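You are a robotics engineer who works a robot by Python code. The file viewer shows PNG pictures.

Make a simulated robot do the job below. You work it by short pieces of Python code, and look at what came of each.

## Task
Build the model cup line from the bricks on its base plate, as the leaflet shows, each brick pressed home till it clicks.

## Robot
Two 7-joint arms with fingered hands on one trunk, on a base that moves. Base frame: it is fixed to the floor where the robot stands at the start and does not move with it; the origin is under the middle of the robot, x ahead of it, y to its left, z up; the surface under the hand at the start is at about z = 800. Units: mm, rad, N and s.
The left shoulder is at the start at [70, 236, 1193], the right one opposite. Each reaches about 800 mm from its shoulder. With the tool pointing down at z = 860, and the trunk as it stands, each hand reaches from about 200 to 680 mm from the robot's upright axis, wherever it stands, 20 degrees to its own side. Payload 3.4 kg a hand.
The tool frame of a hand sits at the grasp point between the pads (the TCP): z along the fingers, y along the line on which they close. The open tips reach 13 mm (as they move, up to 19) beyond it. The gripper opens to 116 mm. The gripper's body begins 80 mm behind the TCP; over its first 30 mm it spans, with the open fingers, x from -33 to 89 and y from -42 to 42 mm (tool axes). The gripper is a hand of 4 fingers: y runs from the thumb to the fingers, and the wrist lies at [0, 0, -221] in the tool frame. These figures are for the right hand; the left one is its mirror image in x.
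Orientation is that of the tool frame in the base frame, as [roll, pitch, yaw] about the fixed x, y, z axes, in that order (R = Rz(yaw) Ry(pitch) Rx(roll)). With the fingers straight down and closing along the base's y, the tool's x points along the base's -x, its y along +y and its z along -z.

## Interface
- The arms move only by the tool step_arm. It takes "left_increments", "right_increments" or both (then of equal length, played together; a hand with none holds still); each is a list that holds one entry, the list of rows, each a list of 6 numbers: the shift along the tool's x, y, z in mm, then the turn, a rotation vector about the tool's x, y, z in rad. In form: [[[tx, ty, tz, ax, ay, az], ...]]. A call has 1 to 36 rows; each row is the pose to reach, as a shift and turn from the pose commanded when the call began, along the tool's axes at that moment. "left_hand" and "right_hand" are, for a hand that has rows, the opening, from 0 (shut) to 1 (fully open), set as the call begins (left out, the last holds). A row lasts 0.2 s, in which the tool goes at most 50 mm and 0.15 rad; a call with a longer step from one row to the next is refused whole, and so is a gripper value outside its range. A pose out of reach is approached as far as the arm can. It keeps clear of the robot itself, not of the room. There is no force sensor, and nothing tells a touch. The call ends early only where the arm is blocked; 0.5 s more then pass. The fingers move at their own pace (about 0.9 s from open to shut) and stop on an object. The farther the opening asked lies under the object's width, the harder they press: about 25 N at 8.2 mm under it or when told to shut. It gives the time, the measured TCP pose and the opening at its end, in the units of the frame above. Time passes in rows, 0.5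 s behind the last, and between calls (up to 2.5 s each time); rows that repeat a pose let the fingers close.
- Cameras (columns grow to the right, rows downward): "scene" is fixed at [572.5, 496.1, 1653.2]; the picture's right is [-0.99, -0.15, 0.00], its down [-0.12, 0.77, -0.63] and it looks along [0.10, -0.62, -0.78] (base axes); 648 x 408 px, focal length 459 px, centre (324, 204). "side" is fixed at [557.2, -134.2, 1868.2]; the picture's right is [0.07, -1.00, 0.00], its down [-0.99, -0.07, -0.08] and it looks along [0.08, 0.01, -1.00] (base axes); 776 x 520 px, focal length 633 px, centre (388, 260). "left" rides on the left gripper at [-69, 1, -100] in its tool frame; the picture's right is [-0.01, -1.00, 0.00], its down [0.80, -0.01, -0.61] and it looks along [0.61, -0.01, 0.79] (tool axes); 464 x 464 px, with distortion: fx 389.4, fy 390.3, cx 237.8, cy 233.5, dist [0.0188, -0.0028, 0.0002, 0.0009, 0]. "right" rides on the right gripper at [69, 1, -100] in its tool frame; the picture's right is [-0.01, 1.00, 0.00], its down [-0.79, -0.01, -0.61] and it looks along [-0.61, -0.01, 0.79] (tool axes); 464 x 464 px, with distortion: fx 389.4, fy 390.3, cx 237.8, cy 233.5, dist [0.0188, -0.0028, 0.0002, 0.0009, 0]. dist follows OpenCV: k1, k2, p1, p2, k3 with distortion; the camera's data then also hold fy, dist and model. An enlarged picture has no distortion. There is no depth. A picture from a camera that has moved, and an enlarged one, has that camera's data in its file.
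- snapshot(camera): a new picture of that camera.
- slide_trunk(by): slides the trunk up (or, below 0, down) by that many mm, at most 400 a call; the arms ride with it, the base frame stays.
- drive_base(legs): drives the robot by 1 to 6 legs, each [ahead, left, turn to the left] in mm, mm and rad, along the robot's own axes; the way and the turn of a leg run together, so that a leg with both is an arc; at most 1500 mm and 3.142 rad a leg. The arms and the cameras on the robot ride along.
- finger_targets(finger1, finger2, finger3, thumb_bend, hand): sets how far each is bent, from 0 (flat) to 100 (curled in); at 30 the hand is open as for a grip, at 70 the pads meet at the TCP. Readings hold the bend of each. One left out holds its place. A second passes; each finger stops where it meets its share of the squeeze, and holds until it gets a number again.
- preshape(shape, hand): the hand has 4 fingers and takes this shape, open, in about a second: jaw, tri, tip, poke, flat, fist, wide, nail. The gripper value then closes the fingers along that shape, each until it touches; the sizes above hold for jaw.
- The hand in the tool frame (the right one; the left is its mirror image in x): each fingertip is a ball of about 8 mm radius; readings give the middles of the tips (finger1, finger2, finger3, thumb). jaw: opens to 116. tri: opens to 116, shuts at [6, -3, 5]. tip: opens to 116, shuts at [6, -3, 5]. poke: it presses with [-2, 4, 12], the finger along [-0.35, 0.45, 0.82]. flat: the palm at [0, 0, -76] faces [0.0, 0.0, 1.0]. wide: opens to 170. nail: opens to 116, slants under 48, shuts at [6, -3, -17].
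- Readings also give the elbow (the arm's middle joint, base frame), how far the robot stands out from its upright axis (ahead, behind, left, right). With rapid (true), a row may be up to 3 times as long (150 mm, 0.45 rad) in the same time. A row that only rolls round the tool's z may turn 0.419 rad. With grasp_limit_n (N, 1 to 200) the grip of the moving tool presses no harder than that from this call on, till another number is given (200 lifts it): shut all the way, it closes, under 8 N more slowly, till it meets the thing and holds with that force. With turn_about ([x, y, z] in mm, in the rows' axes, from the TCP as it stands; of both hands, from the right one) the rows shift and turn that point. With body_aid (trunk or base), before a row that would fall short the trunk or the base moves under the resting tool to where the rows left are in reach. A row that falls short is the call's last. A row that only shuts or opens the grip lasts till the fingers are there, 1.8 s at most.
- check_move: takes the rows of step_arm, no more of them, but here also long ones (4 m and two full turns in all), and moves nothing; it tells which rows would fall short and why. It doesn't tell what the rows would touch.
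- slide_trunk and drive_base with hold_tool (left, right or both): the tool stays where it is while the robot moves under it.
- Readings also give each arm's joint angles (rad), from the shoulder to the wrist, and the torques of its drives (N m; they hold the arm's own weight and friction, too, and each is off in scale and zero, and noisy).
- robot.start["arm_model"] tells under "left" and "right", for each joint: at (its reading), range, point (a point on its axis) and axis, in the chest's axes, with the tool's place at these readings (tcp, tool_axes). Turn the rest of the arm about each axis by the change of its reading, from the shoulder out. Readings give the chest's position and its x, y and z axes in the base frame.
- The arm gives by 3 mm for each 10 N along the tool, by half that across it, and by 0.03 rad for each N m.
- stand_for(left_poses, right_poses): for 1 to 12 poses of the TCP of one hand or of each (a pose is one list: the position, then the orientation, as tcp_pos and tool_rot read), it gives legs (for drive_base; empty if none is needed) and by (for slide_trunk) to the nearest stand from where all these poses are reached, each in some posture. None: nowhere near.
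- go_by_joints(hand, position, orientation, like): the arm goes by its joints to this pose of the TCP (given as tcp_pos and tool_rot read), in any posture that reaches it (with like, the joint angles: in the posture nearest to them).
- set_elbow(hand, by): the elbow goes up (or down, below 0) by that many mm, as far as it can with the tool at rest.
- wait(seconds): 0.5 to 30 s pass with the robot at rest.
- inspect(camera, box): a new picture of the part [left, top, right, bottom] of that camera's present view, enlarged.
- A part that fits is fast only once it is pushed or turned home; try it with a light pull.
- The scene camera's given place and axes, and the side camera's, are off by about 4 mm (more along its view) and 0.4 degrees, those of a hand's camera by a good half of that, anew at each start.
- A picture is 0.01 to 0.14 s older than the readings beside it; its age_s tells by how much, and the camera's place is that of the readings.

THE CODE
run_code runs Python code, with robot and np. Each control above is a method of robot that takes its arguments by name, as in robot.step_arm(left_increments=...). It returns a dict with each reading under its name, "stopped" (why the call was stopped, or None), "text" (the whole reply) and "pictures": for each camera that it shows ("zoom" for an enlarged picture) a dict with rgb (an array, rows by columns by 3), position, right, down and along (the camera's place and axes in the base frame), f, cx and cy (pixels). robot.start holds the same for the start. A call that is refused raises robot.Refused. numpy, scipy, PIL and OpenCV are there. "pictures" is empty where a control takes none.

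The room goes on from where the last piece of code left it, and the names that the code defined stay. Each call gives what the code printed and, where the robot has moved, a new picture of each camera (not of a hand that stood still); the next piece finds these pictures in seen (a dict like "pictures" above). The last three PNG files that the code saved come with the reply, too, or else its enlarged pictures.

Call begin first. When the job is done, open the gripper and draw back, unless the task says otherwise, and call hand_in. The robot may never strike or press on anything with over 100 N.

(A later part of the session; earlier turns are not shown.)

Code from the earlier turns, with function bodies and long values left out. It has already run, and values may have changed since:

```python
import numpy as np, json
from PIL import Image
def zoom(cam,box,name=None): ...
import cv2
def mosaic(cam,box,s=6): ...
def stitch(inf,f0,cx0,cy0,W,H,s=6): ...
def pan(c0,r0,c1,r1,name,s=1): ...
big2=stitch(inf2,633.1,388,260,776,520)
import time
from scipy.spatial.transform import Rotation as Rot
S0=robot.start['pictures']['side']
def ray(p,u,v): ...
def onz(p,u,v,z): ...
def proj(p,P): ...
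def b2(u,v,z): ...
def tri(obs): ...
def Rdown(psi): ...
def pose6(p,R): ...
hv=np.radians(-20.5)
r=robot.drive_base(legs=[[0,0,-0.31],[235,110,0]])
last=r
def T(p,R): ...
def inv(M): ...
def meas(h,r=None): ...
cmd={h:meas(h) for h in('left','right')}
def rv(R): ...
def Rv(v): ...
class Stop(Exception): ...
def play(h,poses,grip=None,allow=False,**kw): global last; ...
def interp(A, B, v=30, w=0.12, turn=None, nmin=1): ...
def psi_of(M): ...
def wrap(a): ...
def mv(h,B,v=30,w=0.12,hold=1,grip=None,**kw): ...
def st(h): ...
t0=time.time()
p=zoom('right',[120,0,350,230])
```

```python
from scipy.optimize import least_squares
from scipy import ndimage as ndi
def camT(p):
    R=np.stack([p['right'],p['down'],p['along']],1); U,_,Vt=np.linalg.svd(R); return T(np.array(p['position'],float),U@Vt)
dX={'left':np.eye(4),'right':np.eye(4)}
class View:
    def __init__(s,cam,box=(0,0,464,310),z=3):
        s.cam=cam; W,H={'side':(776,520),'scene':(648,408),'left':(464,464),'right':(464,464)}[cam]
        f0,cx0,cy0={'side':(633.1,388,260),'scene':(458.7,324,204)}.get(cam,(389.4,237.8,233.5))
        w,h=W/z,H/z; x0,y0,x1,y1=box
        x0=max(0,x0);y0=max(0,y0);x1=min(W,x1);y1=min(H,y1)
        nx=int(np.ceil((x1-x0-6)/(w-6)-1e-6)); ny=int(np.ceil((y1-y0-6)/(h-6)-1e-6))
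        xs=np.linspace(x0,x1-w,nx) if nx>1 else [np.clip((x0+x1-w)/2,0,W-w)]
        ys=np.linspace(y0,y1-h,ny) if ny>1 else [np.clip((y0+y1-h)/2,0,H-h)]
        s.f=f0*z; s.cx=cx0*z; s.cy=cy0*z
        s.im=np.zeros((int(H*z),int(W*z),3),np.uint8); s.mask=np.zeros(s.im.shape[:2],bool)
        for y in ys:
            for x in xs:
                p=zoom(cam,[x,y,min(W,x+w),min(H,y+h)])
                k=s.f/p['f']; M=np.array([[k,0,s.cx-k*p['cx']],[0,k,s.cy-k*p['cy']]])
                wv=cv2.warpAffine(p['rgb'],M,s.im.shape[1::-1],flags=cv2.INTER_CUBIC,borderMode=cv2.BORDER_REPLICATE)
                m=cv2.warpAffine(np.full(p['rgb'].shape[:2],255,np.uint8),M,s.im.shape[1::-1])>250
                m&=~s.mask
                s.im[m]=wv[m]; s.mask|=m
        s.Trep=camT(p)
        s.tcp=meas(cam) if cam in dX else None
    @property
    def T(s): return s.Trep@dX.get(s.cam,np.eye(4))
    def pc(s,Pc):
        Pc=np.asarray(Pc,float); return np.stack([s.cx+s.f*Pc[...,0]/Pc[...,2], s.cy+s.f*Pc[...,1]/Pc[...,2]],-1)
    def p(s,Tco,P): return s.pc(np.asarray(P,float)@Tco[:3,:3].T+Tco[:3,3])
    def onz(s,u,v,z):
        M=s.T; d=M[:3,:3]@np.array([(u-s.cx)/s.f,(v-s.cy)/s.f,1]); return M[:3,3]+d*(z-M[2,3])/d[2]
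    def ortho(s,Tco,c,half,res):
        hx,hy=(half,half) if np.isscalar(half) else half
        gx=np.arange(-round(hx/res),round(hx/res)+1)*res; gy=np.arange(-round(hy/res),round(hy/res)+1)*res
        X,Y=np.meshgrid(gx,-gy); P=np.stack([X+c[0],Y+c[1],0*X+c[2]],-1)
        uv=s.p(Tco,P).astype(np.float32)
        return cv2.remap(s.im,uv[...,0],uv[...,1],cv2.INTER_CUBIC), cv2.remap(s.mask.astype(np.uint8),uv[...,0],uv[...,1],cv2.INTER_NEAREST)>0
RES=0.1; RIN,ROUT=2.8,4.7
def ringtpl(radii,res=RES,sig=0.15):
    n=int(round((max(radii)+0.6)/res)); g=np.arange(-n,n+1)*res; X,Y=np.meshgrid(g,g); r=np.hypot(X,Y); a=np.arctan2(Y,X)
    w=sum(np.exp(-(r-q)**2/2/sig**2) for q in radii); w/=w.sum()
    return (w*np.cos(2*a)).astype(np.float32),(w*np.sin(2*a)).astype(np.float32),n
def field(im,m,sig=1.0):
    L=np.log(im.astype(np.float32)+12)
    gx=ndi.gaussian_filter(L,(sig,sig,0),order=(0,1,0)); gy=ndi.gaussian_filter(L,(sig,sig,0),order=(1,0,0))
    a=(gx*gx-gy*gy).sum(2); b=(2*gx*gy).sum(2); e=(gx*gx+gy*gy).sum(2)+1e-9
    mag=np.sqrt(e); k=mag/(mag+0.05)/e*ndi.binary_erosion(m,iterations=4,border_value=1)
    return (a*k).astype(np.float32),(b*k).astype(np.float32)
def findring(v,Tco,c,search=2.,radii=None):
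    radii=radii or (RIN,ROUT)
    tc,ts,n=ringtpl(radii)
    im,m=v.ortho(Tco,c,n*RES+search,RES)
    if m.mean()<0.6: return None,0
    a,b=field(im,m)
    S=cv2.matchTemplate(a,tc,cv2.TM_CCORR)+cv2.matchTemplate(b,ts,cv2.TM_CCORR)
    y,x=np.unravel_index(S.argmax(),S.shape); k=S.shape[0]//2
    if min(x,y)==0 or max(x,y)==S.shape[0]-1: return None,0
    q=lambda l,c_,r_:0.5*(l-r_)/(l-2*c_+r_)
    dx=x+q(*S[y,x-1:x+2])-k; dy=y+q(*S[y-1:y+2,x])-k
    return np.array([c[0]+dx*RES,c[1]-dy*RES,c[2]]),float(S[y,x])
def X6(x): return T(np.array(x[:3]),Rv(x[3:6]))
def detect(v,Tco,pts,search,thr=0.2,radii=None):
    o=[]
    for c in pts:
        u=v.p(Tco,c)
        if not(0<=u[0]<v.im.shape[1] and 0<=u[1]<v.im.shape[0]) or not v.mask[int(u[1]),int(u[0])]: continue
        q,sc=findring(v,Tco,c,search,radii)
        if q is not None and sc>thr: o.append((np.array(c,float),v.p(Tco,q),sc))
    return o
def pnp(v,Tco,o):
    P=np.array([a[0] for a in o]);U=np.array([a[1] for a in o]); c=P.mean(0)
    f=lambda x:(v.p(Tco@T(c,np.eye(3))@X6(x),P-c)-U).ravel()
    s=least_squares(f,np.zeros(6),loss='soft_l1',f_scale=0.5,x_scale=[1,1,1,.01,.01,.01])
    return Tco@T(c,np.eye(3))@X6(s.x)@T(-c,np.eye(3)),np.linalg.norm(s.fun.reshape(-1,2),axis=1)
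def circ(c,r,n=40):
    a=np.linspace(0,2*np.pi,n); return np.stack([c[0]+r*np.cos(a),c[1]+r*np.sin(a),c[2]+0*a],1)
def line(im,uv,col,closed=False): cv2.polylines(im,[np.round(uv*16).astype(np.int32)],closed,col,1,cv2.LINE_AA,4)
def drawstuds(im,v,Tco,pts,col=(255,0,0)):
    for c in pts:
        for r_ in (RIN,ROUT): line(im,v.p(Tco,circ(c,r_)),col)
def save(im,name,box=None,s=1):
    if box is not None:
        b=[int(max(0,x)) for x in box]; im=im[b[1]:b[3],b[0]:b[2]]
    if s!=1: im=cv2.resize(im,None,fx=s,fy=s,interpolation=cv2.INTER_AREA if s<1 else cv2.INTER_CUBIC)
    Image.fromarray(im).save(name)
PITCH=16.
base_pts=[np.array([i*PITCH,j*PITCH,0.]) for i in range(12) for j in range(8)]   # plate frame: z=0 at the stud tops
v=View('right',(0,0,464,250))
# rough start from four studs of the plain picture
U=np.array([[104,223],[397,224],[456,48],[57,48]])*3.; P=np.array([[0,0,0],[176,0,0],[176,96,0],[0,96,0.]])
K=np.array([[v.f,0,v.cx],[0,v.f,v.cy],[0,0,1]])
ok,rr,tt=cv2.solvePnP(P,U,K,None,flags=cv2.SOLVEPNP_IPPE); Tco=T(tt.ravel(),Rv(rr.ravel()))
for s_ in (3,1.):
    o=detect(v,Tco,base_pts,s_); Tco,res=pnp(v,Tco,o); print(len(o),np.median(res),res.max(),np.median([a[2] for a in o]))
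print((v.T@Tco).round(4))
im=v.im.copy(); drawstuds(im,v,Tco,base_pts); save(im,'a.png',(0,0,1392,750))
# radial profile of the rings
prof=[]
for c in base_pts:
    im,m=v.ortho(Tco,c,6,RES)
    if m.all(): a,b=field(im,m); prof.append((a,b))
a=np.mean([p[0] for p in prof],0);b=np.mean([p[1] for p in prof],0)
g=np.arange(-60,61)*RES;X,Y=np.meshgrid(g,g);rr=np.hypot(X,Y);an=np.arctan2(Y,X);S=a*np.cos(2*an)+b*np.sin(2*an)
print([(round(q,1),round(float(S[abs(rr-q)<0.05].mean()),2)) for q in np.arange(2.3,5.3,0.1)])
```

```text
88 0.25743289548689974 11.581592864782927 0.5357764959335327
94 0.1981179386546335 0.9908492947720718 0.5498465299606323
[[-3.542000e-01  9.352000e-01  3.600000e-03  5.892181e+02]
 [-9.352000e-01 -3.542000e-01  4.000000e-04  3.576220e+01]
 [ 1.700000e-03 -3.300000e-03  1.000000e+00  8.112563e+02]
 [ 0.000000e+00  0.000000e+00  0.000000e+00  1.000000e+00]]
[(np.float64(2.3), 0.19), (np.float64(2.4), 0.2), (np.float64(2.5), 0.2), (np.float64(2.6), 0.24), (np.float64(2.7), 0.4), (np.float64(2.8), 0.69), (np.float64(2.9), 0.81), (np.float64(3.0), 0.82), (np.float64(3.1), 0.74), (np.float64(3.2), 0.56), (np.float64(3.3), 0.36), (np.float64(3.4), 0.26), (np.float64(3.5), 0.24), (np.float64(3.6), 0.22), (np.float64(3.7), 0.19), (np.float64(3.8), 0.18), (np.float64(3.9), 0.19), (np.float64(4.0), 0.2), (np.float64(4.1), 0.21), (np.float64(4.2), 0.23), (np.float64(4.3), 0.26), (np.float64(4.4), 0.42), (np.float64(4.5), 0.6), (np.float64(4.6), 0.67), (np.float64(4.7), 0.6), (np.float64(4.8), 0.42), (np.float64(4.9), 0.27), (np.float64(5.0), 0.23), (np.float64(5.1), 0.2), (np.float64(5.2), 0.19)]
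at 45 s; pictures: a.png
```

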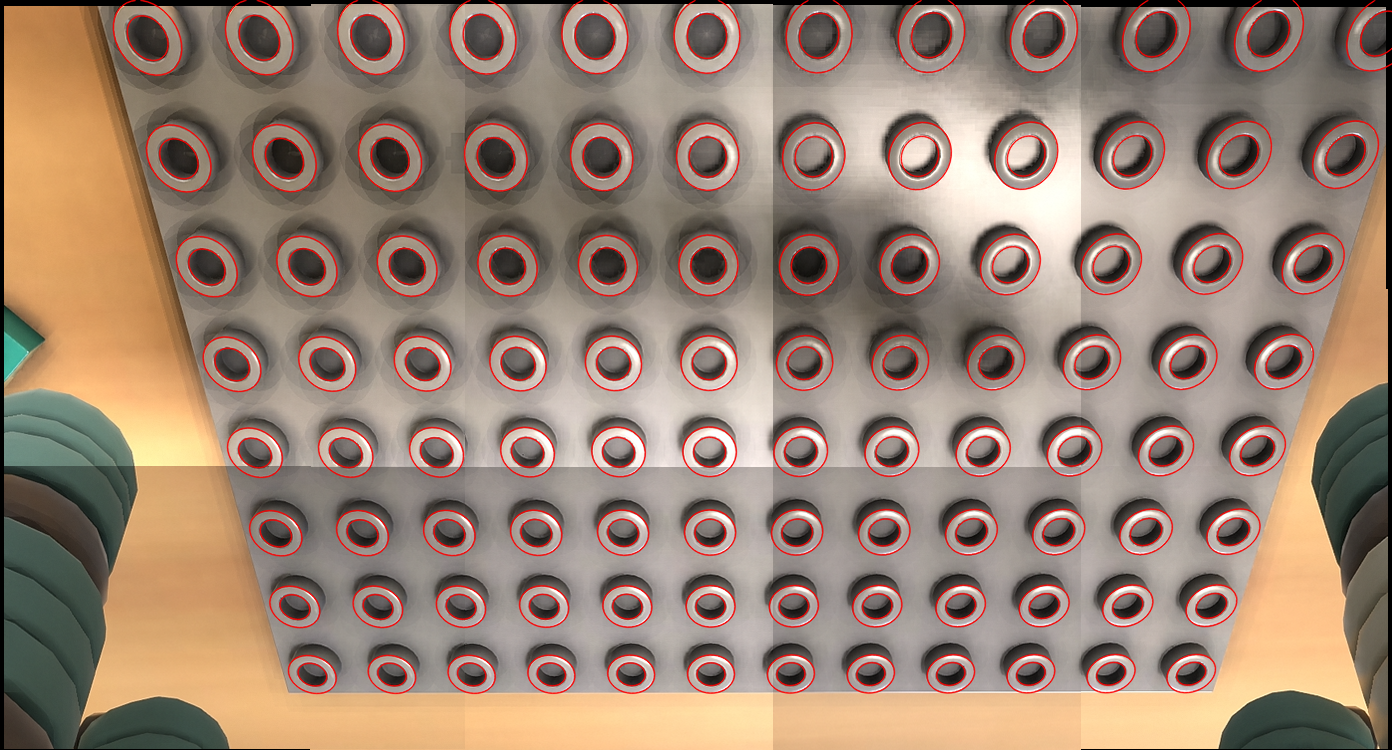

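```python
RIN,ROUT=2.95,4.6
W=v.T@Tco   # plate frame in the base frame
def fitplate(v,pts=None,W0=None,searches=(5,2,1.),thr=0.25):
    pts=base_pts if pts is None else pts
    Tco=inv(v.T)@(W if W0 is None else W0)
    for s_ in searches:
        o=detect(v,Tco,pts,s_,thr); Tco,res=pnp(v,Tco,o)
    o=[a for a,e in zip(o,res) if e<1.5]; Tco,res=pnp(v,Tco,o)
    return Tco,o,res
hv=np.arctan2(W[1,1],W[0,1]); print(np.degrees(hv))
def wp(u,v_,z): return (W@np.array([u,v_,z,1.]))[:3]
cal={'right':[],'left':[]}
def calview(h,psi,z,du=0,dv=0,tilt=(0,0)):
    R=Rdown(hv+psi)@Rv([tilt[0],tilt[1],0])
    sx=1 if h=='right' else -1
    p=wp(88+du,56+dv,z)+Rdown(hv+psi)[:,0]*sx*z*0.45
    mv(h,T(p,R),hold=3)
    v=View(h,(0,0,464,458),z=2)
    Tco,o,res=fitplate(v); cal[h].append((v.Trep,Tco,v.tcp,len(o)))
    Wm=v.T@Tco
    print(len(o),np.median(res).round(2),(Wm@[88,56,0,1])[:3].round(2),np.degrees(rv(Wm[:3,:3])).round(2),'cmd-meas',(cmd[h][:3,3]-v.tcp[:3,3]).round(1))
for a in [(0,90),(0,50),(0,50,30,0),(-0.8,60),(-1.57,60),(-1.57,45,-20,10),(-2.3,60),(-1.0,80,0,0,(0.25,0)),(0,80,0,0,(0,0.3)),(0.8,60),(1.57,60),(1.57,80,0,0,(-0.2,0.1)),(0,70,0,0,(-0.25,0))]:
    calview('right',*a)
```

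```text
-20.746307872119086
96 0.07 [610.36 -66.04 811.28] [-2.1000e-01  4.0000e-02 -1.1071e+02] cmd-meas [ 0.5  0.5 -0.3]
86 0.06 [610.39 -66.61 810.19] [-1.6000e-01  2.0000e-02 -1.1078e+02] cmd-meas [ 0.1  1.1 -1.5]
77 0.06 [610.83 -66.73 810.54] [-2.0000e-01 -1.0000e-02 -1.1075e+02] cmd-meas [ 0.2  0.7 -2.4]
88 0.05 [610.11 -66.05 810.88] [-2.0000e-01  4.0000e-02 -1.1075e+02] cmd-meas [ 1.9 -0.9 -0.8]
88 0.07 [610.61 -64.91 811.86] [ 9.0000e-02  1.0000e-02 -1.1073e+02] cmd-meas [ 2.  -1.1  0.5]
72 0.07 [609.95 -66.15 811.05] [-1.0000e-02  1.2000e-01 -1.1075e+02] cmd-meas [ 0.5  0.5 -2.3]
88 0.05 [610.69 -65.14 812.  ] [ 2.0000e-01  7.0000e-02 -1.1078e+02] cmd-meas [0.9 0.5 0.4]
88 0.07 [609.73 -65.33 810.62] [-9.0000e-02  8.0000e-02 -1.1077e+02] cmd-meas [ 1.1  0.8 -0.1]
96 0.09 [609.51 -67.1  810.97] [-9.0000e-02  1.4000e-01 -1.1078e+02] cmd-meas [ 1.7 -0.2 -0.3]
87 0.09 [610.92 -67.49 812.37] [-1.8000e-01 -1.0000e-02 -1.1077e+02] cmd-meas [ 1.4 -1.  -0.9]
88 0.1 [612.27 -67.22 812.39] [ 1.0000e-02 -2.4000e-01 -1.1084e+02] cmd-meas [ 0.9  0.6 -0.6]
96 0.09 [611.5  -67.09 811.97] [ 0.0000e+00 -6.0000e-02 -1.1081e+02] cmd-meas [-0.7 -0.5 -1.9]
84 0.07 [610.21 -66.37 810.4 ] [-1.7000e-01 -1.0000e-02 -1.1083e+02] cmd-meas [0.5 0.3 0.6]
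at 72 s; pictures: scene, right, side, 171_zoom.png, 172_zoom.png, 173_zoom.png
```

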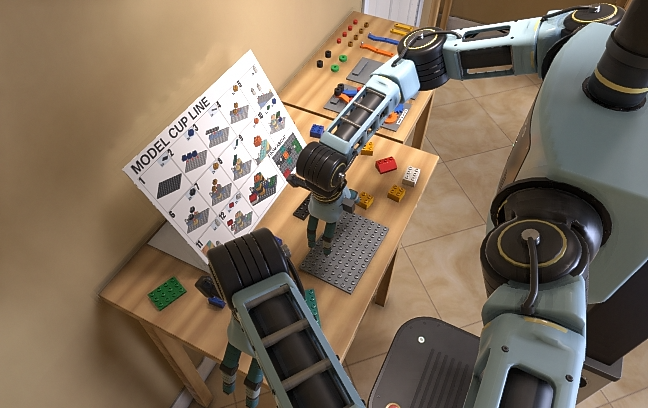

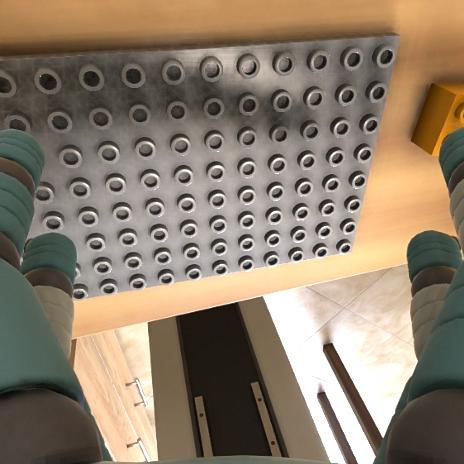

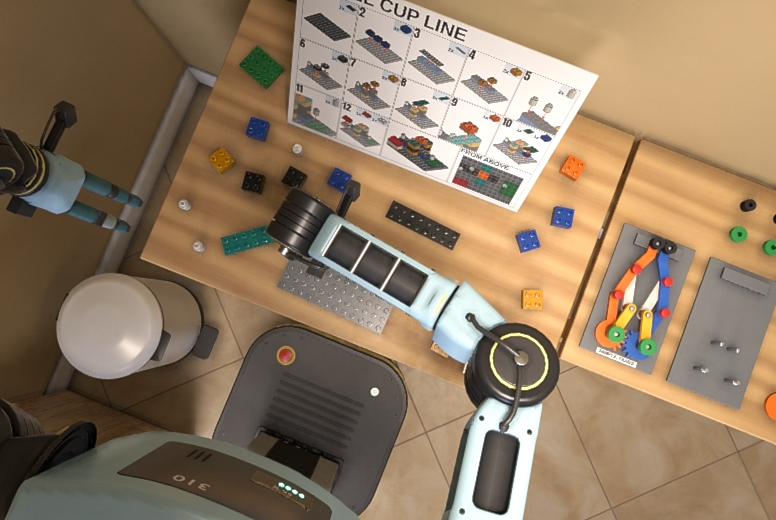

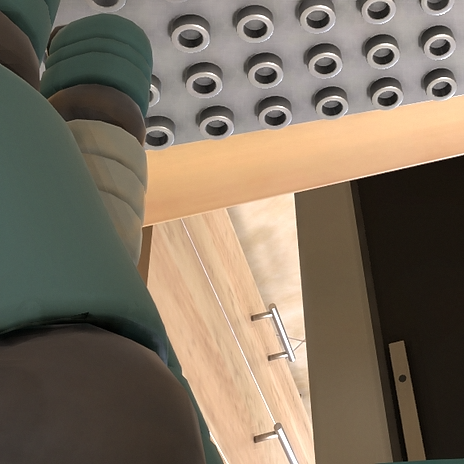

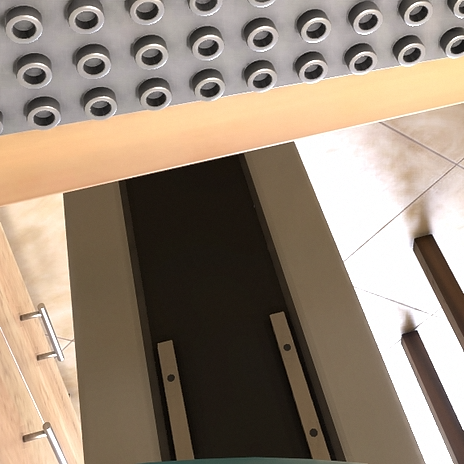

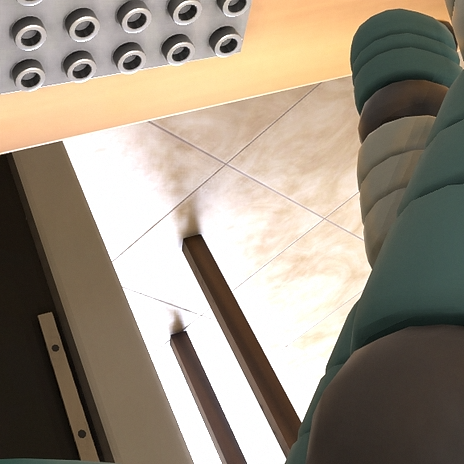

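```python
np.set_printoptions(suppress=True,precision=3,linewidth=150)
def handeye(h,fixW=False):
    global W
    C=cal[h]; c0=T([88,56,0],np.eye(3))
    def WW(x): 
        return W if fixW else T(np.array(x[6:9]),Rv([0,0,x[9]]))@inv(c0)
    def f(x):
        r=[]
        for Tr,Tco,tcp,n in C:
            # tool pose as vision has it, against the reading
            Tvis=WW(x)@inv(Tco)@inv(X6(x[:6]))@inv(Tr)@tcp
            r+=list((Tvis[:3,3]-tcp[:3,3])/0.5)+list(rv(Tvis[:3,:3]@tcp[:3,:3].T)/0.001)
        return np.array(r+list(x[:3]/3))
    x0=np.r_[np.zeros(6),wp(88,56,0),np.arctan2(W[1,0],W[0,0])]
    s=least_squares(f,x0,x_scale=[1,1,1,.01,.01,.01,1,1,1,.01])
    R=s.fun[:-3].reshape(-1,6); print(np.c_[R[:,:3]*.5,np.degrees(R[:,3:]*.001)].round(2))
    print(s.x); 
    try: print('sd',np.sqrt(np.diag(np.linalg.pinv(s.jac.T@s.jac))))
    except Exception as e: print(e)
    dX[h]=X6(s.x[:6]); W=WW(s.x)
handeye('right')
Xn={'right':np.mean([inv(c[2])@c[0] for c in cal['right']],0)}
print(Xn['right'], np.std([inv(c[2])@c[0] for c in cal['right']],0))
hv=np.arctan2(W[1,1],W[0,1]); print(W,np.degrees(hv))
```

```text
[[-0.22 -0.85  0.05  0.02 -0.05 -0.06]
 [-0.09 -0.2   1.09  0.01 -0.    0.01]
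 [-0.5  -0.16  0.66  0.05 -0.02 -0.02]
 [-0.14 -0.07  0.37  0.11 -0.04 -0.02]
 [-0.12 -0.43 -0.58  0.06  0.11 -0.04]
 [ 0.41  0.86  0.22  0.04 -0.   -0.02]
 [ 0.51  0.15 -0.67 -0.02  0.07  0.02]
 [ 0.01 -0.57  0.38  0.08  0.01  0.02]
 [ 0.35  0.58  0.17 -0.07 -0.03 -0.01]
 [ 0.04  0.33 -1.06 -0.02 -0.08  0.  ]
 [-0.41  0.26 -1.09  0.04  0.07  0.07]
 [-0.05  0.21 -0.61 -0.05 -0.02  0.01]
 [ 0.21 -0.11  1.06  0.02 -0.03  0.05]]
[ -0.916  -0.994   0.869   0.002   0.     -0.003 611.108 -66.098 809.847  -1.931]
sd [0.245 0.625 0.818 0.    0.001 0.002 0.169 0.16  1.016 0.002]
[[  -0.009   -0.795   -0.606   69.357]
 [   1.      -0.007   -0.005    1.058]
 [   0.      -0.607    0.795 -100.129]
 [   0.       0.       0.       1.   ]] [[0.001 0.001 0.001 0.914]
 [0.    0.001 0.001 0.833]
 [0.002 0.001 0.001 0.85 ]
 [0.    0.    0.    0.   ]]
[[ -0.353   0.936   0.    589.722]
 [ -0.936  -0.353   0.     35.994]
 [  0.      0.      1.    809.847]
 [  0.      0.      0.      1.   ]] -20.640332062890135
at 72 s; pictures: none, as the robot has not moved
```

```python
def orth(M):
    U,_,Vt=np.linalg.svd(M[:3,:3]); return T(M[:3,3],U@Vt)
Xn['right']=orth(Xn['right']); Xn['right'][:3,3]=[69.2,1.0,-100.1]
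def Xc(h): return Xn[h]@dX[h]
def wait(s):
    global last; last=robot.wait(seconds=s); return last
def vistool(h,box=(116,0,348,232),z=2):
    v=View(h,box,z); Tco,o,res=fitplate(v,searches=(4,1))
    return W@inv(Tco)@inv(Xc(h)),v
def rep(tag,h='right'):
    Tv,v=vistool(h); Tr=v.Trep@inv(Xn[h])
    c=cmd[h]
    print(tag,last['time'],'vis-cmd',(Tv[:3,3]-c[:3,3]).round(2),np.degrees(rv(Tv[:3,:3]@c[:3,:3].T)).round(2),'pic-cmd',(Tr[:3,3]-c[:3,3]).round(2),'read-cmd',(meas(h)[:3,3]-c[:3,3]).round(2))
mv('right',T(wp(88,70,45),Rdown(hv)),hold=1); rep('a')
for k in range(3): wait(1); rep('w')
for d in [(0.5,0,0),(0.5,0,0),(-1,0,0),(0,0.5,0),(0,0.5,0),(0,-1,0),(0,0,-1),(0,0,-1),(0,0,-10),(0,0,12)]:
    B=cmd['right'].copy(); B[:3,3]+=d; mv('right',B,hold=3); rep(str(d))
save(v.im,'a.png',s=0.1)
```

```text
a 73.1 vis-cmd [0.59 0.6  0.17] [ 0.06 -0.13  0.02] pic-cmd [ 0.54  0.87 -1.03] read-cmd [0.69 0.23 0.85]
w 74.1 vis-cmd [ 0.48  0.71 -0.01] [ 0.18 -0.06  0.  ] pic-cmd [ 0.36  0.84 -1.13] read-cmd [0.59 0.33 0.75]
w 75.1 vis-cmd [ 0.48  0.73 -0.01] [ 0.18 -0.07  0.01] pic-cmd [ 0.35  0.94 -1.13] read-cmd [0.59 0.33 0.75]
w 76.1 vis-cmd [ 0.49  0.72 -0.02] [ 0.17 -0.06  0.01] pic-cmd [ 0.36  0.94 -1.13] read-cmd [0.59 0.33 0.75]
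(0.5, 0, 0) 76.9 vis-cmd [-0.01  0.72 -0.02] [ 0.18 -0.06  0.01] pic-cmd [-0.14  0.94 -1.13] read-cmd [0.09 0.33 0.75]
(0.5, 0, 0) 77.8 vis-cmd [-0.51  0.73 -0.01] [ 0.18 -0.06  0.01] pic-cmd [-0.64  0.94 -1.13] read-cmd [-0.41  0.33  0.75]
(-1, 0, 0) 78.7 vis-cmd [-0.19  0.05 -0.52] [ 0.19 -0.07  0.01] pic-cmd [ 0.83 -0.08 -1.77] read-cmd [-0.11  0.43 -1.75]
(0, 0.5, 0) 79.6 vis-cmd [-0.51  0.19  0.31] [ 0.2  -0.02 -0.01] pic-cmd [ 0.66 -0.63 -0.87] read-cmd [-0.01  0.93 -0.95]
(0, 0.5, 0) 80.5 vis-cmd [-0.35  0.15  0.85] [ 0.21 -0.02 -0.  ] pic-cmd [-0.37 -0.43  0.13] read-cmd [ 0.09  0.83 -0.45]
(0, -1, 0) 81.4 vis-cmd [-1.02  0.47  0.34] [ 0.22 -0.01  0.  ] pic-cmd [-0.42  0.53  0.35] read-cmd [-0.51  1.23 -0.95]
(0, 0, -1) 82.3 vis-cmd [-1.67 -0.26  0.85] [ 0.21 -0.02  0.  ] pic-cmd [-1.96  0.13 -0.5 ] read-cmd [-1.11 -0.27  2.05]
(0, 0, -1) 83.2 vis-cmd [-0.54  0.24  0.27] [ 0.19 -0.07 -0.  ] pic-cmd [-1.06  0.16  0.25] read-cmd [-0.81  1.23  1.25]
(0, 0, -10) 84.1 vis-cmd [-1.32 -0.33 -0.  ] [ 0.21 -0.05  0.02] pic-cmd [-0.16 -0.72 -0.85] read-cmd [-1.41 -0.77 -1.35]
(0, 0, 12) 85.0 vis-cmd [-1.36  1.06  1.57] [ 0.22 -0.05 -0.01] pic-cmd [-1.87  0.92  1.13] read-cmd [-1.61  0.33  1.65]
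at 85 s; pictures: scene, right, side, a.png
```

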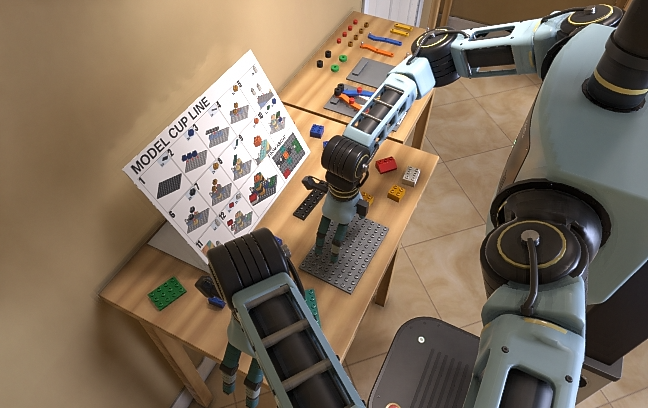

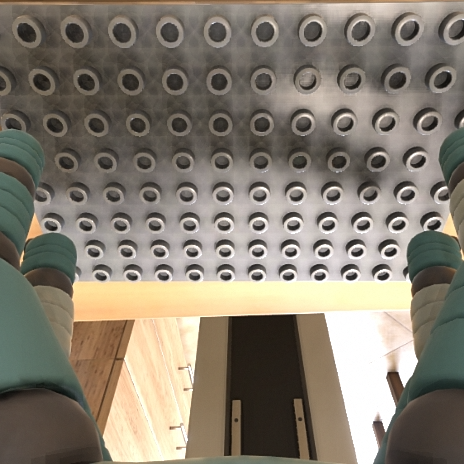

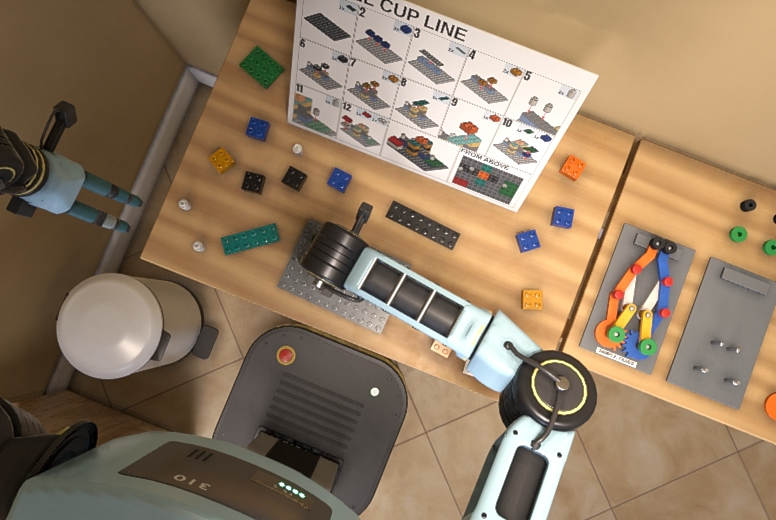

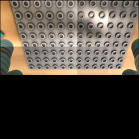

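```python
sv=View.__new__(View); sv.cam='side'; sv.f=633.1*6; sv.cx=388*6; sv.cy=260*6; sv.im=big2; sv.mask=big2.sum(2)>0; sv.Trep=camT(S0)
Tco=inv(sv.Trep)@T([-2.5,9.3,0],np.eye(3))@W
o=detect(sv,Tco,base_pts,4,0.15)
P=np.array([a[0] for a in o]);U=np.array([a[1] for a in o])
s=least_squares(lambda x:np.r_[(sv.p(inv(sv.Trep@X6(x))@W,P)-U).ravel()/0.5,x[:3]/4,x[3:]/0.007],np.zeros(6),loss='soft_l1',x_scale=[1,1,1,.01,.01,.01])
print(len(o),s.x,np.median(abs(s.fun))); sv.Trep=sv.Trep@X6(s.x)
HS=4.4; HB=19.2; HP=6.4; ZT=W[2,3]-HS-HP
def grid(nx,ny,z): return [np.array([(i-(nx-1)/2)*16,(j-(ny-1)/2)*16,z]) for i in range(nx) for j in range(ny)]
KIND={'b22':(2,2,HB),'b32':(3,2,HB),'slope':(3,2,HB),'p82':(8,2,HP),'p62':(6,2,HP),'p43':(4,3,HP),'cup':(1,1,HB)}
def studs(k):
    nx,ny,H=KIND[k]; g=grid(nx,ny,H+HS)
    return [a for a in g if a[1]>0] if k=='slope' else g
def Tz(x,y,z,a): return T(np.array([x,y,z],float),Rv([0,0,a]))
# name: kind, two stud pixels along the part's x axis (in the stitched picture), their grid places
raw=dict(blueA=('b22',(366,333),(396,341)),blueB=('b22',(636,498),(664,511)),blueC=('b22',(1273,713),(1304,705)),blueD=('b22',(1381,627),(1412,634)),
 yelA=('b22',(261,447),(287,428)),yelB=('b22',(920,891),(948,906)),yelC=('b22',(979,1046),(1008,1061)),yelD=('b22',(1281,906),(1313,906)),
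 blkA=('b22',(351,511),(382,518)),blkB=('b22',(486,493),(513,508)),orange=('b22',(1412,455),(1439,471)),
 white=('b32',(1085,1121),(1146,1141)),red=('slope',(1185,955),(1216,1012)),blkP=('p82',(828,607),(1024,706)),teal=('p62',(290,725),(443,683)),green=('p43',(343,111),(413,170)),
 cupA=('cup',(516,390),None),cupB=('cup',(140,572),None),cupC=('cup',(189,711),None))
parts={}
def fitflat(v,k,M,searches=(3,1.5),freez=False,thr=0.15,Tcw=None):
    Tcw=inv(v.T) if Tcw is None else Tcw
    for s_ in searches:
        o=detect(v,Tcw@M,studs(k),s_,thr)
        if not o: return M,o,np.array([99.])
        P=np.array([a[0] for a in o]);U=np.array([a[1] for a in o])
        g=lambda x:M@Tz(x[0],x[1],x[3] if freez else 0,x[2])
        s=least_squares(lambda x:np.r_[(v.p(Tcw@g(x),P)-U).ravel(),x[2]*0.1,x[3]*0.001],np.zeros(4),loss='soft_l1',f_scale=0.7,x_scale=[1,1,.02,1])
        M=g(s.x)
    return M,o,np.linalg.norm(s.fun[:-2].reshape(-1,2),axis=1)
im=sv.im.copy()
for n,(k,a,b) in raw.items():
    z=ZT+KIND[k][2]+HS; f=lambda q:sv.onz((q[0]/0.55+840),(q[1]/0.55+180),z)
    A=f(a); ang=0 if b is None else np.arctan2(*(f(b)-A)[1::-1])
    c=A-Rv([0,0,ang])@studs(k)[0]
    M,o,res=fitflat(sv,k,Tz(c[0],c[1],ZT,ang)); parts[n]=dict(k=k,M=M)
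    q=inv(W)@M
    print(n,M[:3,3].round(1),'yaw',round(np.degrees(psi_of(M)),1),'plate uv',q[:2,3].round(0),round(np.degrees(psi_of(q)),1),len(o),res.max().round(2))
    drawstuds(im,sv,inv(sv.T)@M,studs(k))
save(im,'a.png',(840,180,3700,2500),0.4)
```

```text
96 [ 2.067 -3.108  0.946 -0.001  0.006  0.   ] 0.21457122491256087
blueA [849.7  98.9 799. ] yaw -102.6 plate uv [-150.  221.] 8.1 4 0.07
blueB [771.7 -46.3 799. ] yaw -113.1 plate uv [ 13. 199.] -2.5 4 0.18
blueC [ 690.3 -369.6  799. ] yaw -69.1 plate uv [344. 237.] 41.6 4 0.1
blueD [ 734.6 -425.6  799. ] yaw -98.0 plate uv [381. 298.] 12.7 4 0.08
yelA [791.3 154.7 799. ] yaw -46.9 plate uv [-182.  147.] 63.7 4 0.06
yelB [ 582.5 -203.3  799. ] yaw -115.9 plate uv [226.  78.] -5.3 4 0.14
yelC [ 508.4 -237.   799. ] yaw -114.1 plate uv [284.  20.] -3.5 4 1.48
yelD [ 592.7 -381.   799. ] yaw -87.8 plate uv [389. 150.] 22.8 4 0.11
blkA [756.9  98.3 799. ] yaw -100.0 plate uv [-117.  134.] 10.7 4 0.2
blkB [768.6  29.9 799. ] yaw -115.0 plate uv [-57. 170.] -4.3 4 0.2
orange [ 820.5 -438.9  799. ] yaw -117.5 plate uv [363. 383.] -6.9 4 0.08
white [ 474.8 -299.1  799. ] yaw -104.4 plate uv [354.  11.] 6.2 6 0.22
red [ 538.3 -328.4  799. ] yaw -148.3 plate uv [359.  80.] -37.7 3 0.07
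blkP [ 705.6 -191.9  799. ] yaw -112.9 plate uv [172. 189.] -2.2 16 1.08
teal [662.   96.8 799. ] yaw -70.8 plate uv [-82.  46.] 39.9 12 0.25
green [960.7 102.9 799. ] yaw -127.3 plate uv [-193.  324.] -16.7 12 0.08
cupA [819.   28.1 799. ] yaw 0.0 plate uv [-73. 217.] 110.6 1 0.0
cupB [712.3 210.5 799. ] yaw 0.0 plate uv [-206.   53.] 110.6 1 0.0
cupC [643.3 180.3 799. ] yaw 0.0 plate uv [-154.   -1.] 110.6 1 0.0
at 85 s; pictures: a.png
```

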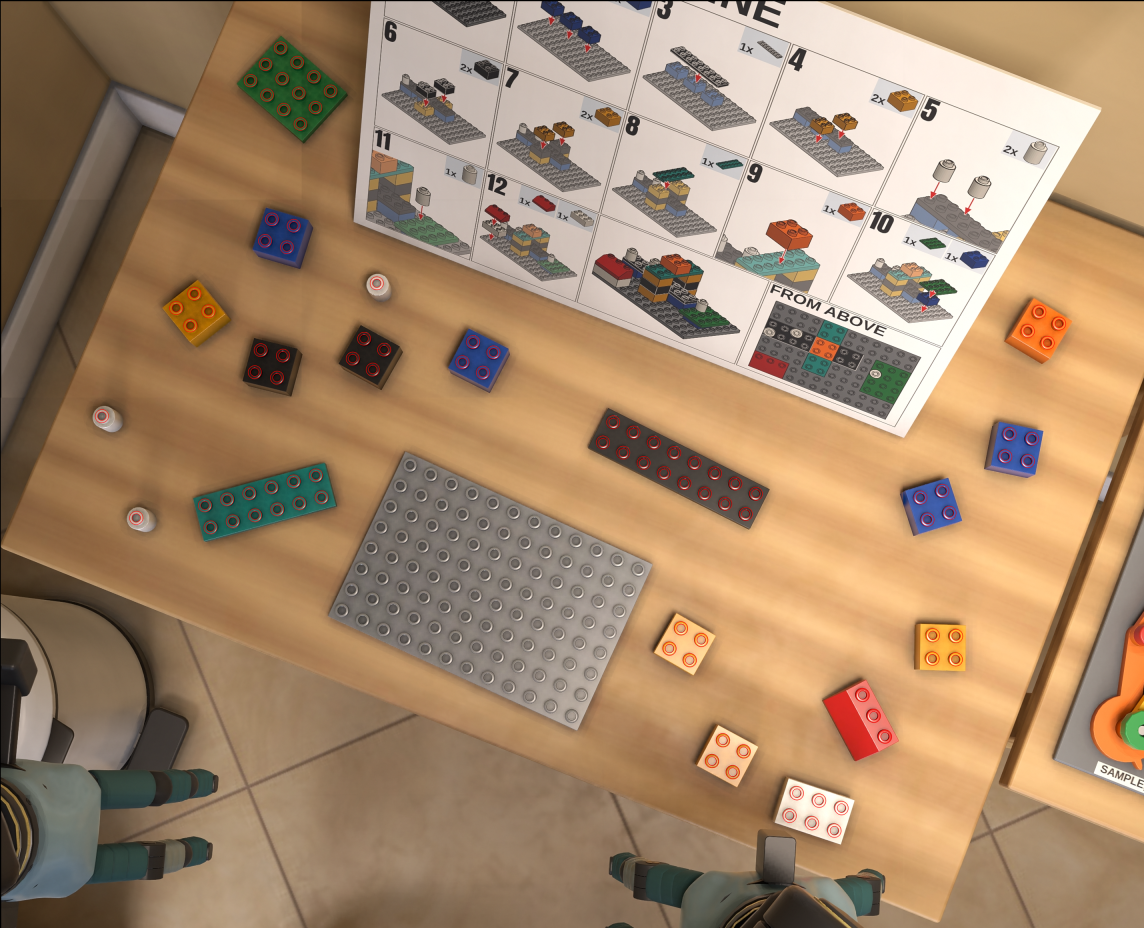

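```python
ZSAFE=930
def graspT(M,psi,px,gz,tipz=5.,off=0.):
    R=Rdown(psi); return T(M[:3,3]+np.array([0,0,gz+tipz])-R[:,0]*(px-off),R)
def near(a,target,step): return a+step*np.round(wrap(target-a)/step)
def lift(h,z=None,v=25):
    B=cmd[h].copy(); B[2,3]=ZSAFE if z is None else z; return mv(h,B,v=v,hold=0)
def travel(h,B,z=None,grip=None):
    z=max(ZSAFE if z is None else z,B[2,3])
    P=[]
    if cmd[h][2,3]<z-2: lift(h,z)
    C=B.copy(); C[2,3]=z; mv(h,C,v=35,w=0.13,hold=0,grip=grip)
    return mv(h,B,v=20,hold=2)
def boxof(v_T,h,P,m=14):
    Pc=(np.asarray(P)-v_T[:3,3])@v_T[:3,:3]; uv=np.c_[237.8+389.4*Pc[:,0]/Pc[:,2],233.5+389.4*Pc[:,1]/Pc[:,2]]
    return (*(uv.min(0)-m),*(uv.max(0)+m))
def corners(k):
    nx,ny,H=KIND[k]; return np.array([[a*(nx*8-.1),b*(ny*8-.1),z] for z in (0,H) for a,b in ((-1,-1),(1,-1),(1,1),(-1,1))])
def xf(M,P): return np.asarray(P)@M[:3,:3].T+M[:3,3]
def drawpart(im,v,Tco,k,col=(255,0,0),box=True):
    drawstuds(im,v,Tco,studs(k),col)
    if not box: return
    if k=='cup':
        for z in (0,HB): line(im,v.p(Tco,circ([0,0,z],7.8)),col)
        return
    C=v.p(Tco,corners(k)); line(im,C[:4],col,True); line(im,C[4:],col,True)
    for i in range(4): line(im,C[[i,i+4]],col)
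def lookpart(h,n,name='a.png',searches=(4,1.5),z=3):
    p=parts[n]; Tc=cmd[h]@Xc(h)
    bx=boxof(Tc,h,xf(p['M'],corners(p['k'])))
    v=View(h,bx,z)
    Twc=v.T.copy(); Twc[:3,3]=(v.T[:3,3]+(v.tcp@Xc(h))[:3,3]+Tc[:3,3])/3
    M,o,res=fitflat(v,p['k'],p['M'],searches,Tcw=inv(Twc))
    dz=np.nan
    if len(o)>=3:
        M2,o,res=fitflat(v,p['k'],M,(1.,),freez=True,Tcw=inv(Twc)); dz=M2[2,3]-M[2,3]
        if abs(dz)<2.5: M=M2
    Tco=inv(Twc)@M; Ttp=Xc(h)@Tco
    print(n,'in tool',Ttp[:3,3].round(2),'world',M[:3,3].round(1),'yaw',np.degrees(psi_of(M)).round(2),'n',len(o),'res',res.max().round(2),'dz',np.round(dz,2))
    if name:
        im=v.im.copy(); drawpart(im,v,Tco,p['k']); save(im,name,np.array(bx)*z+[-20,-20,20,20])
    M0=M.copy(); M0[2,3]=ZT; p['M']=M0
    return Ttp,v
n='blueC'; psi=near(psi_of(parts[n]['M']),np.radians(-159),np.pi/2)
G=graspT(parts[n]['M'],psi,-19,14); B=G.copy(); B[2,3]+=30
travel('right',B,grip=48/116); st('right')
Ttp,v=lookpart('right',n)
```

```text
right pos [ 671.5 -377.   849.8] psi -159.05 z [ 0.005  0.004 -1.   ] cmd-meas [ 1.07  0.65 -1.75] [-0.21  0.29 -0.03] q [0.983, 0.744, -1.251, 1.356, -1.963, 1.382, 1.468] w 47.4
blueC in tool [-18.06   1.87  50.93] world [ 689.1 -369.1  798.7] yaw -69.2 n 4 res 0.08 dz -0.3
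at 92 s; pictures: scene, right, side, a.png
```

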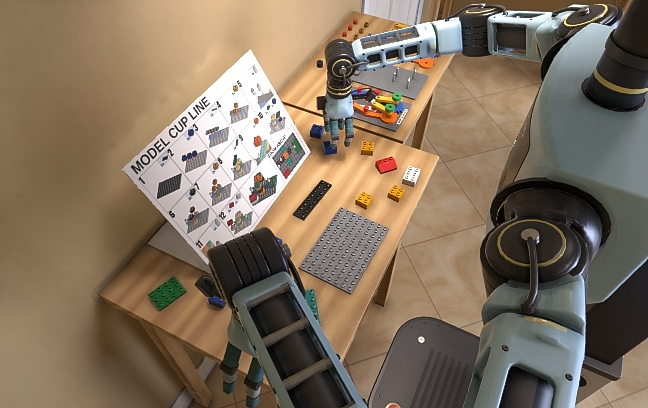

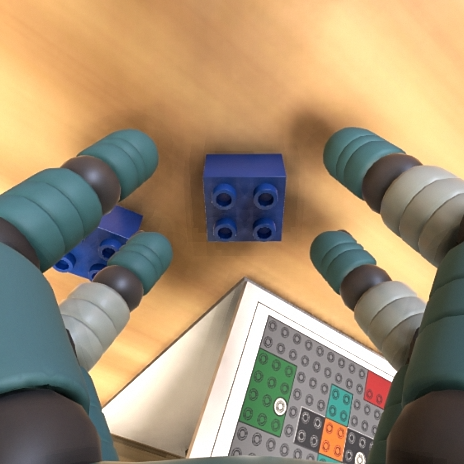

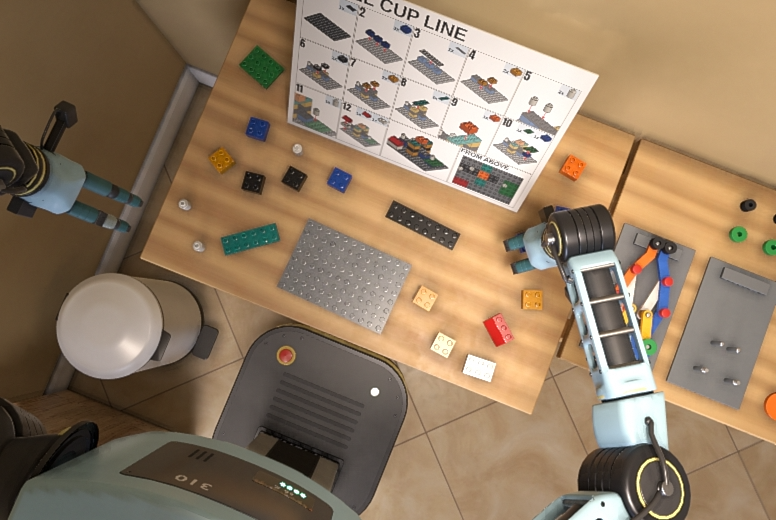

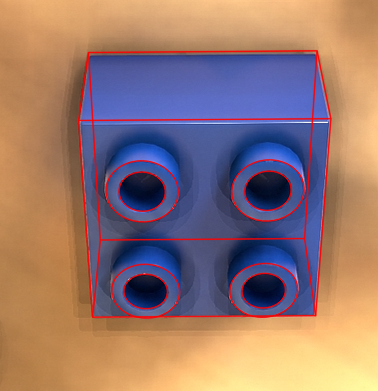

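```python
HS=4.0; ZT=W[2,3]-HS-HP
for p in parts.values(): p['M'][2,3]=ZT
def yawerr(Ttp,step=np.pi/2):
    # turn about the tool's z that squares the tool with the part
    a=np.arctan2(Ttp[1,0],Ttp[0,0]); return a-step*np.round(a/step)
def toward(h,Ttp,want,round_=False,v=12,hold=3,grip=None):
    a=0 if round_ else yawerr(Ttp)
    R=Rv([0,0,a]); D=T(Ttp[:3,3]-R@np.array(want,float),R)
    return mv(h,cmd[h]@D,v=v,hold=hold,grip=grip)
def approach(h,n,want,tol=0.7,tries=3,name='a.png',first=None):
    rd=parts[n]['k']=='cup'
    Ttp=first
    for k in range(tries):
        if Ttp is not None: toward(h,Ttp,want,rd)
        Ttp,v=lookpart(h,n,name)
        e=Ttp[:3,3]-want
        if np.abs(e).max()<tol and (rd or abs(yawerr(Ttp))<0.01): break
    return Ttp
Ttp=approach('right','blueC',[-19,0,19],first=Ttp)
print(np.degrees(yawerr(Ttp)))
```

```text
blueC in tool [-20.1   -1.7   16.71] world [ 690.  -369.5  799.3] yaw -69.13 n 4 res 0.1 dz -0.13
blueC in tool [-19.4    0.64  19.3 ] world [ 690.3 -368.8  799.4] yaw -69.14 n 4 res 0.14 dz -0.04
-0.02380572069960068
at 94 s; pictures: scene, right, side, a.png
```

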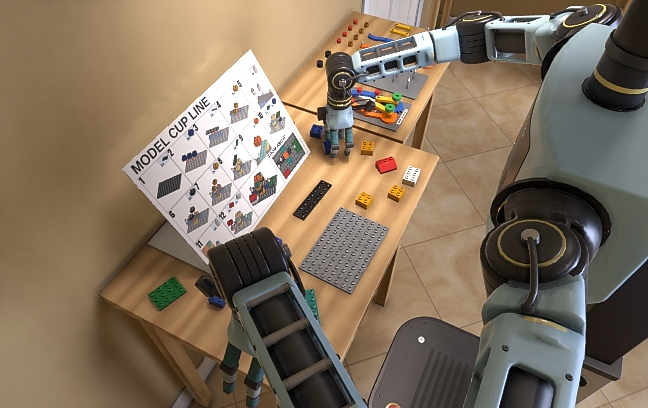

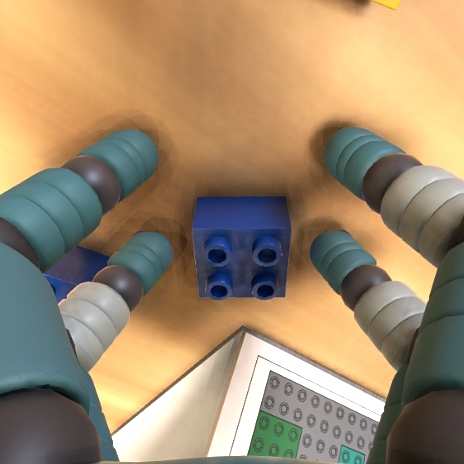

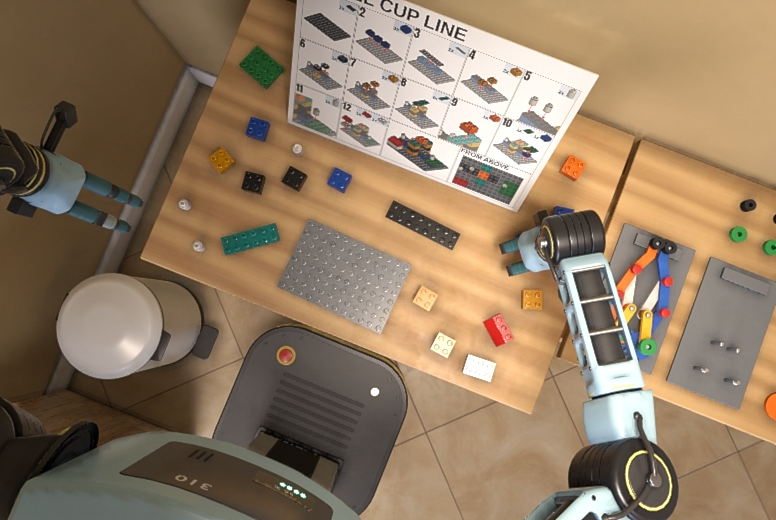

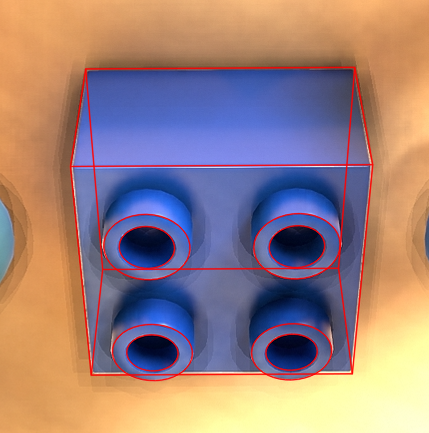

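```python
def grip(h,w,n=4,**kw): return play(h,[cmd[h]]*n,grip=np.clip(w/116,0,1),**kw)
def edges_of(k):
    nx,ny,H=KIND[k]; C=corners(k); E=[]
    if k=='cup': return E
    N=[[0,-1,0],[1,0,0],[0,1,0],[-1,0,0]]
    for i in range(4):
        j=(i+1)%4
        if k!='slope' or i==2: E.append((C[4+i],C[4+j],[[0,0,1]]))
        E.append((C[i],C[j],[N[i]]))
        if k!='slope' or i>=2: E.append((C[i],C[4+i],[N[i],N[i-1]]))
    if k=='slope': E.append((np.array([C[4][0],0,H]),np.array([C[5][0],0,H]),[[0,0,1]]))
    return E
def edgeobs(v,Tco,k,rng=5):
    if not hasattr(v,'L'): v.L=ndi.gaussian_filter(np.log(v.im.astype(np.float32)+12),(0.8,0.8,0))
    cam=inv(Tco)[:3,3]; out=[]
    for A,B,Ns in edges_of(k):
        mid=(A+B)/2; d=(cam-mid)/np.linalg.norm(cam-mid)
        if max(np.dot(d,n) for n in Ns)<0.15: continue
        L=np.linalg.norm(B-A); m=max(2,int(L/4))
        for t in (np.arange(m)+.5)/m:
            P=A+(B-A)*t; u=v.p(Tco,P); tn=v.p(Tco,P+(B-A)/L*0.1)-u; tn/=np.linalg.norm(tn); nn=np.array([-tn[1],tn[0]])
            s=np.arange(-rng-1,rng+1.01,0.5); q=u+s[:,None,None]*nn+np.arange(-4,5,2)[None,:,None]*tn
            if q.min()<0 or q[...,0].max()>v.im.shape[1]-1 or q[...,1].max()>v.im.shape[0]-1: continue
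            if not v.mask[q[...,1].astype(int),q[...,0].astype(int)].all(): continue
            pr=cv2.remap(v.L,q[...,0].astype(np.float32),q[...,1].astype(np.float32),cv2.INTER_LINEAR).mean(1)
            g=np.linalg.norm(pr[2:]-pr[:-2],axis=1); s=s[1:-1]; i=g.argmax()
            if g[i]<0.04 or i==0 or i==len(g)-1: continue
            w=np.clip(g-0.4*g[i],0,None)*(abs(s-s[i])<=2.5)
            out.append((P,u+nn*(w@s/w.sum()),nn))
    return out
def fit6(v,Tco,k,searches=(3,1.5,1.),prior=0.15,thr=0.15):
    c=np.array([0,0,KIND[k][2]]); Tc=T(c,np.eye(3)); T0=Tco.copy()
    for it,s_ in enumerate(searches):
        o=detect(v,Tco,studs(k),s_,thr); e=edgeobs(v,Tco,k,[10,6,4,3][min(it,3)]) if it else []
        if not o: return Tco,dict(n=0,res=99,ne=0,eres=99)
        P=np.array([a[0] for a in o]);U=np.array([a[1] for a in o])
        if e: EP,EU,EN=[np.array([a[i] for a in e]) for i in range(3)]
        def f(x):
            M=Tco@Tc@X6(x)@inv(Tc); r=[(v.p(M,P)-U).ravel()/0.25]
            if e: r.append(((v.p(M,EP)-EU)*EN).sum(1)/1.2)
            r.append(rv(T0[:3,:3].T@M[:3,:3])/prior); r.append((xf(M,c)-xf(T0,c))/10)
            return np.concatenate(r)
        s=least_squares(f,np.zeros(6),loss='cauchy' if it else 'soft_l1',f_scale=1.5,x_scale=[1,1,1,.02,.02,.02])
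        Tco=Tco@Tc@X6(s.x)@inv(Tc)
    n=2*len(o)
    return Tco,dict(n=len(o),res=round(float(abs(s.fun[:n]).max()*0.25),2),ne=len(e),eres=round(float(np.median(abs(s.fun[n:-6]))*1.2),2) if e else 0)
held={}
def tiltof(Ttp): return np.degrees(np.arcsin([Ttp[0,2],Ttp[1,2]])).round(2)
def inhand(h,name='a.png',v=None,**kw):
    H=held[h]; k=parts[H['n']]['k']
    bx=boxof(Xc(h),h,xf(H['T'],corners(k)))
    v=v or View(h,bx,3)
    Tco,info=fit6(v,inv(Xc(h))@H['T'],k,**kw); H['T']=Xc(h)@Tco
    print('in hand',H['T'][:3,3].round(2),'tilt',tiltof(H['T']),'yaw',np.degrees(yawerr(H['T'])).round(2),info)
    if name:
        im=v.im.copy(); drawpart(im,v,Tco,k); save(im,name,np.array(bx)*v.f/389.4+[-20,-20,20,20])
    return v
def fing(h): print('tips',last[h+'_fingertips'],'w',last[h+'_gripper_width'],last[h+'_bend'])
held['right']=dict(n='blueC',T=Ttp)
grip('right',36,2); grip('right',22,5); fing('right'); inhand('right')
lift('right',cmd['right'][2,3]+25,v=8); wait(0.5); fing('right'); inhand('right')
```

```text
tips [[19.1, 18.7, 5.1], [-19.3, 22.5, 6.0], [-18.9, -21.6, 5.7], [18.8, -19.0, 4.4]] w 22.1 [63.0, 60.0, 60.0, 62.0]
in hand [-20.23   0.41  20.63] tilt [-0.66  0.05] yaw -0.08 {'n': 4, 'res': 1.45, 'ne': 43, 'eres': 0.48}
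tips [[19.1, 18.7, 5.1], [-18.2, 20.5, 4.9], [-19.2, -21.0, 5.1], [18.8, -19.0, 4.4]] w 23.0 [63.0, 61.0, 61.0, 62.0]
in hand [-20.34   0.43  20.18] tilt [-0.72 -0.11] yaw -0.24 {'n': 4, 'res': 1.57, 'ne': 43, 'eres': 0.34}
at 100 s; pictures: scene, right, side, a.png
```

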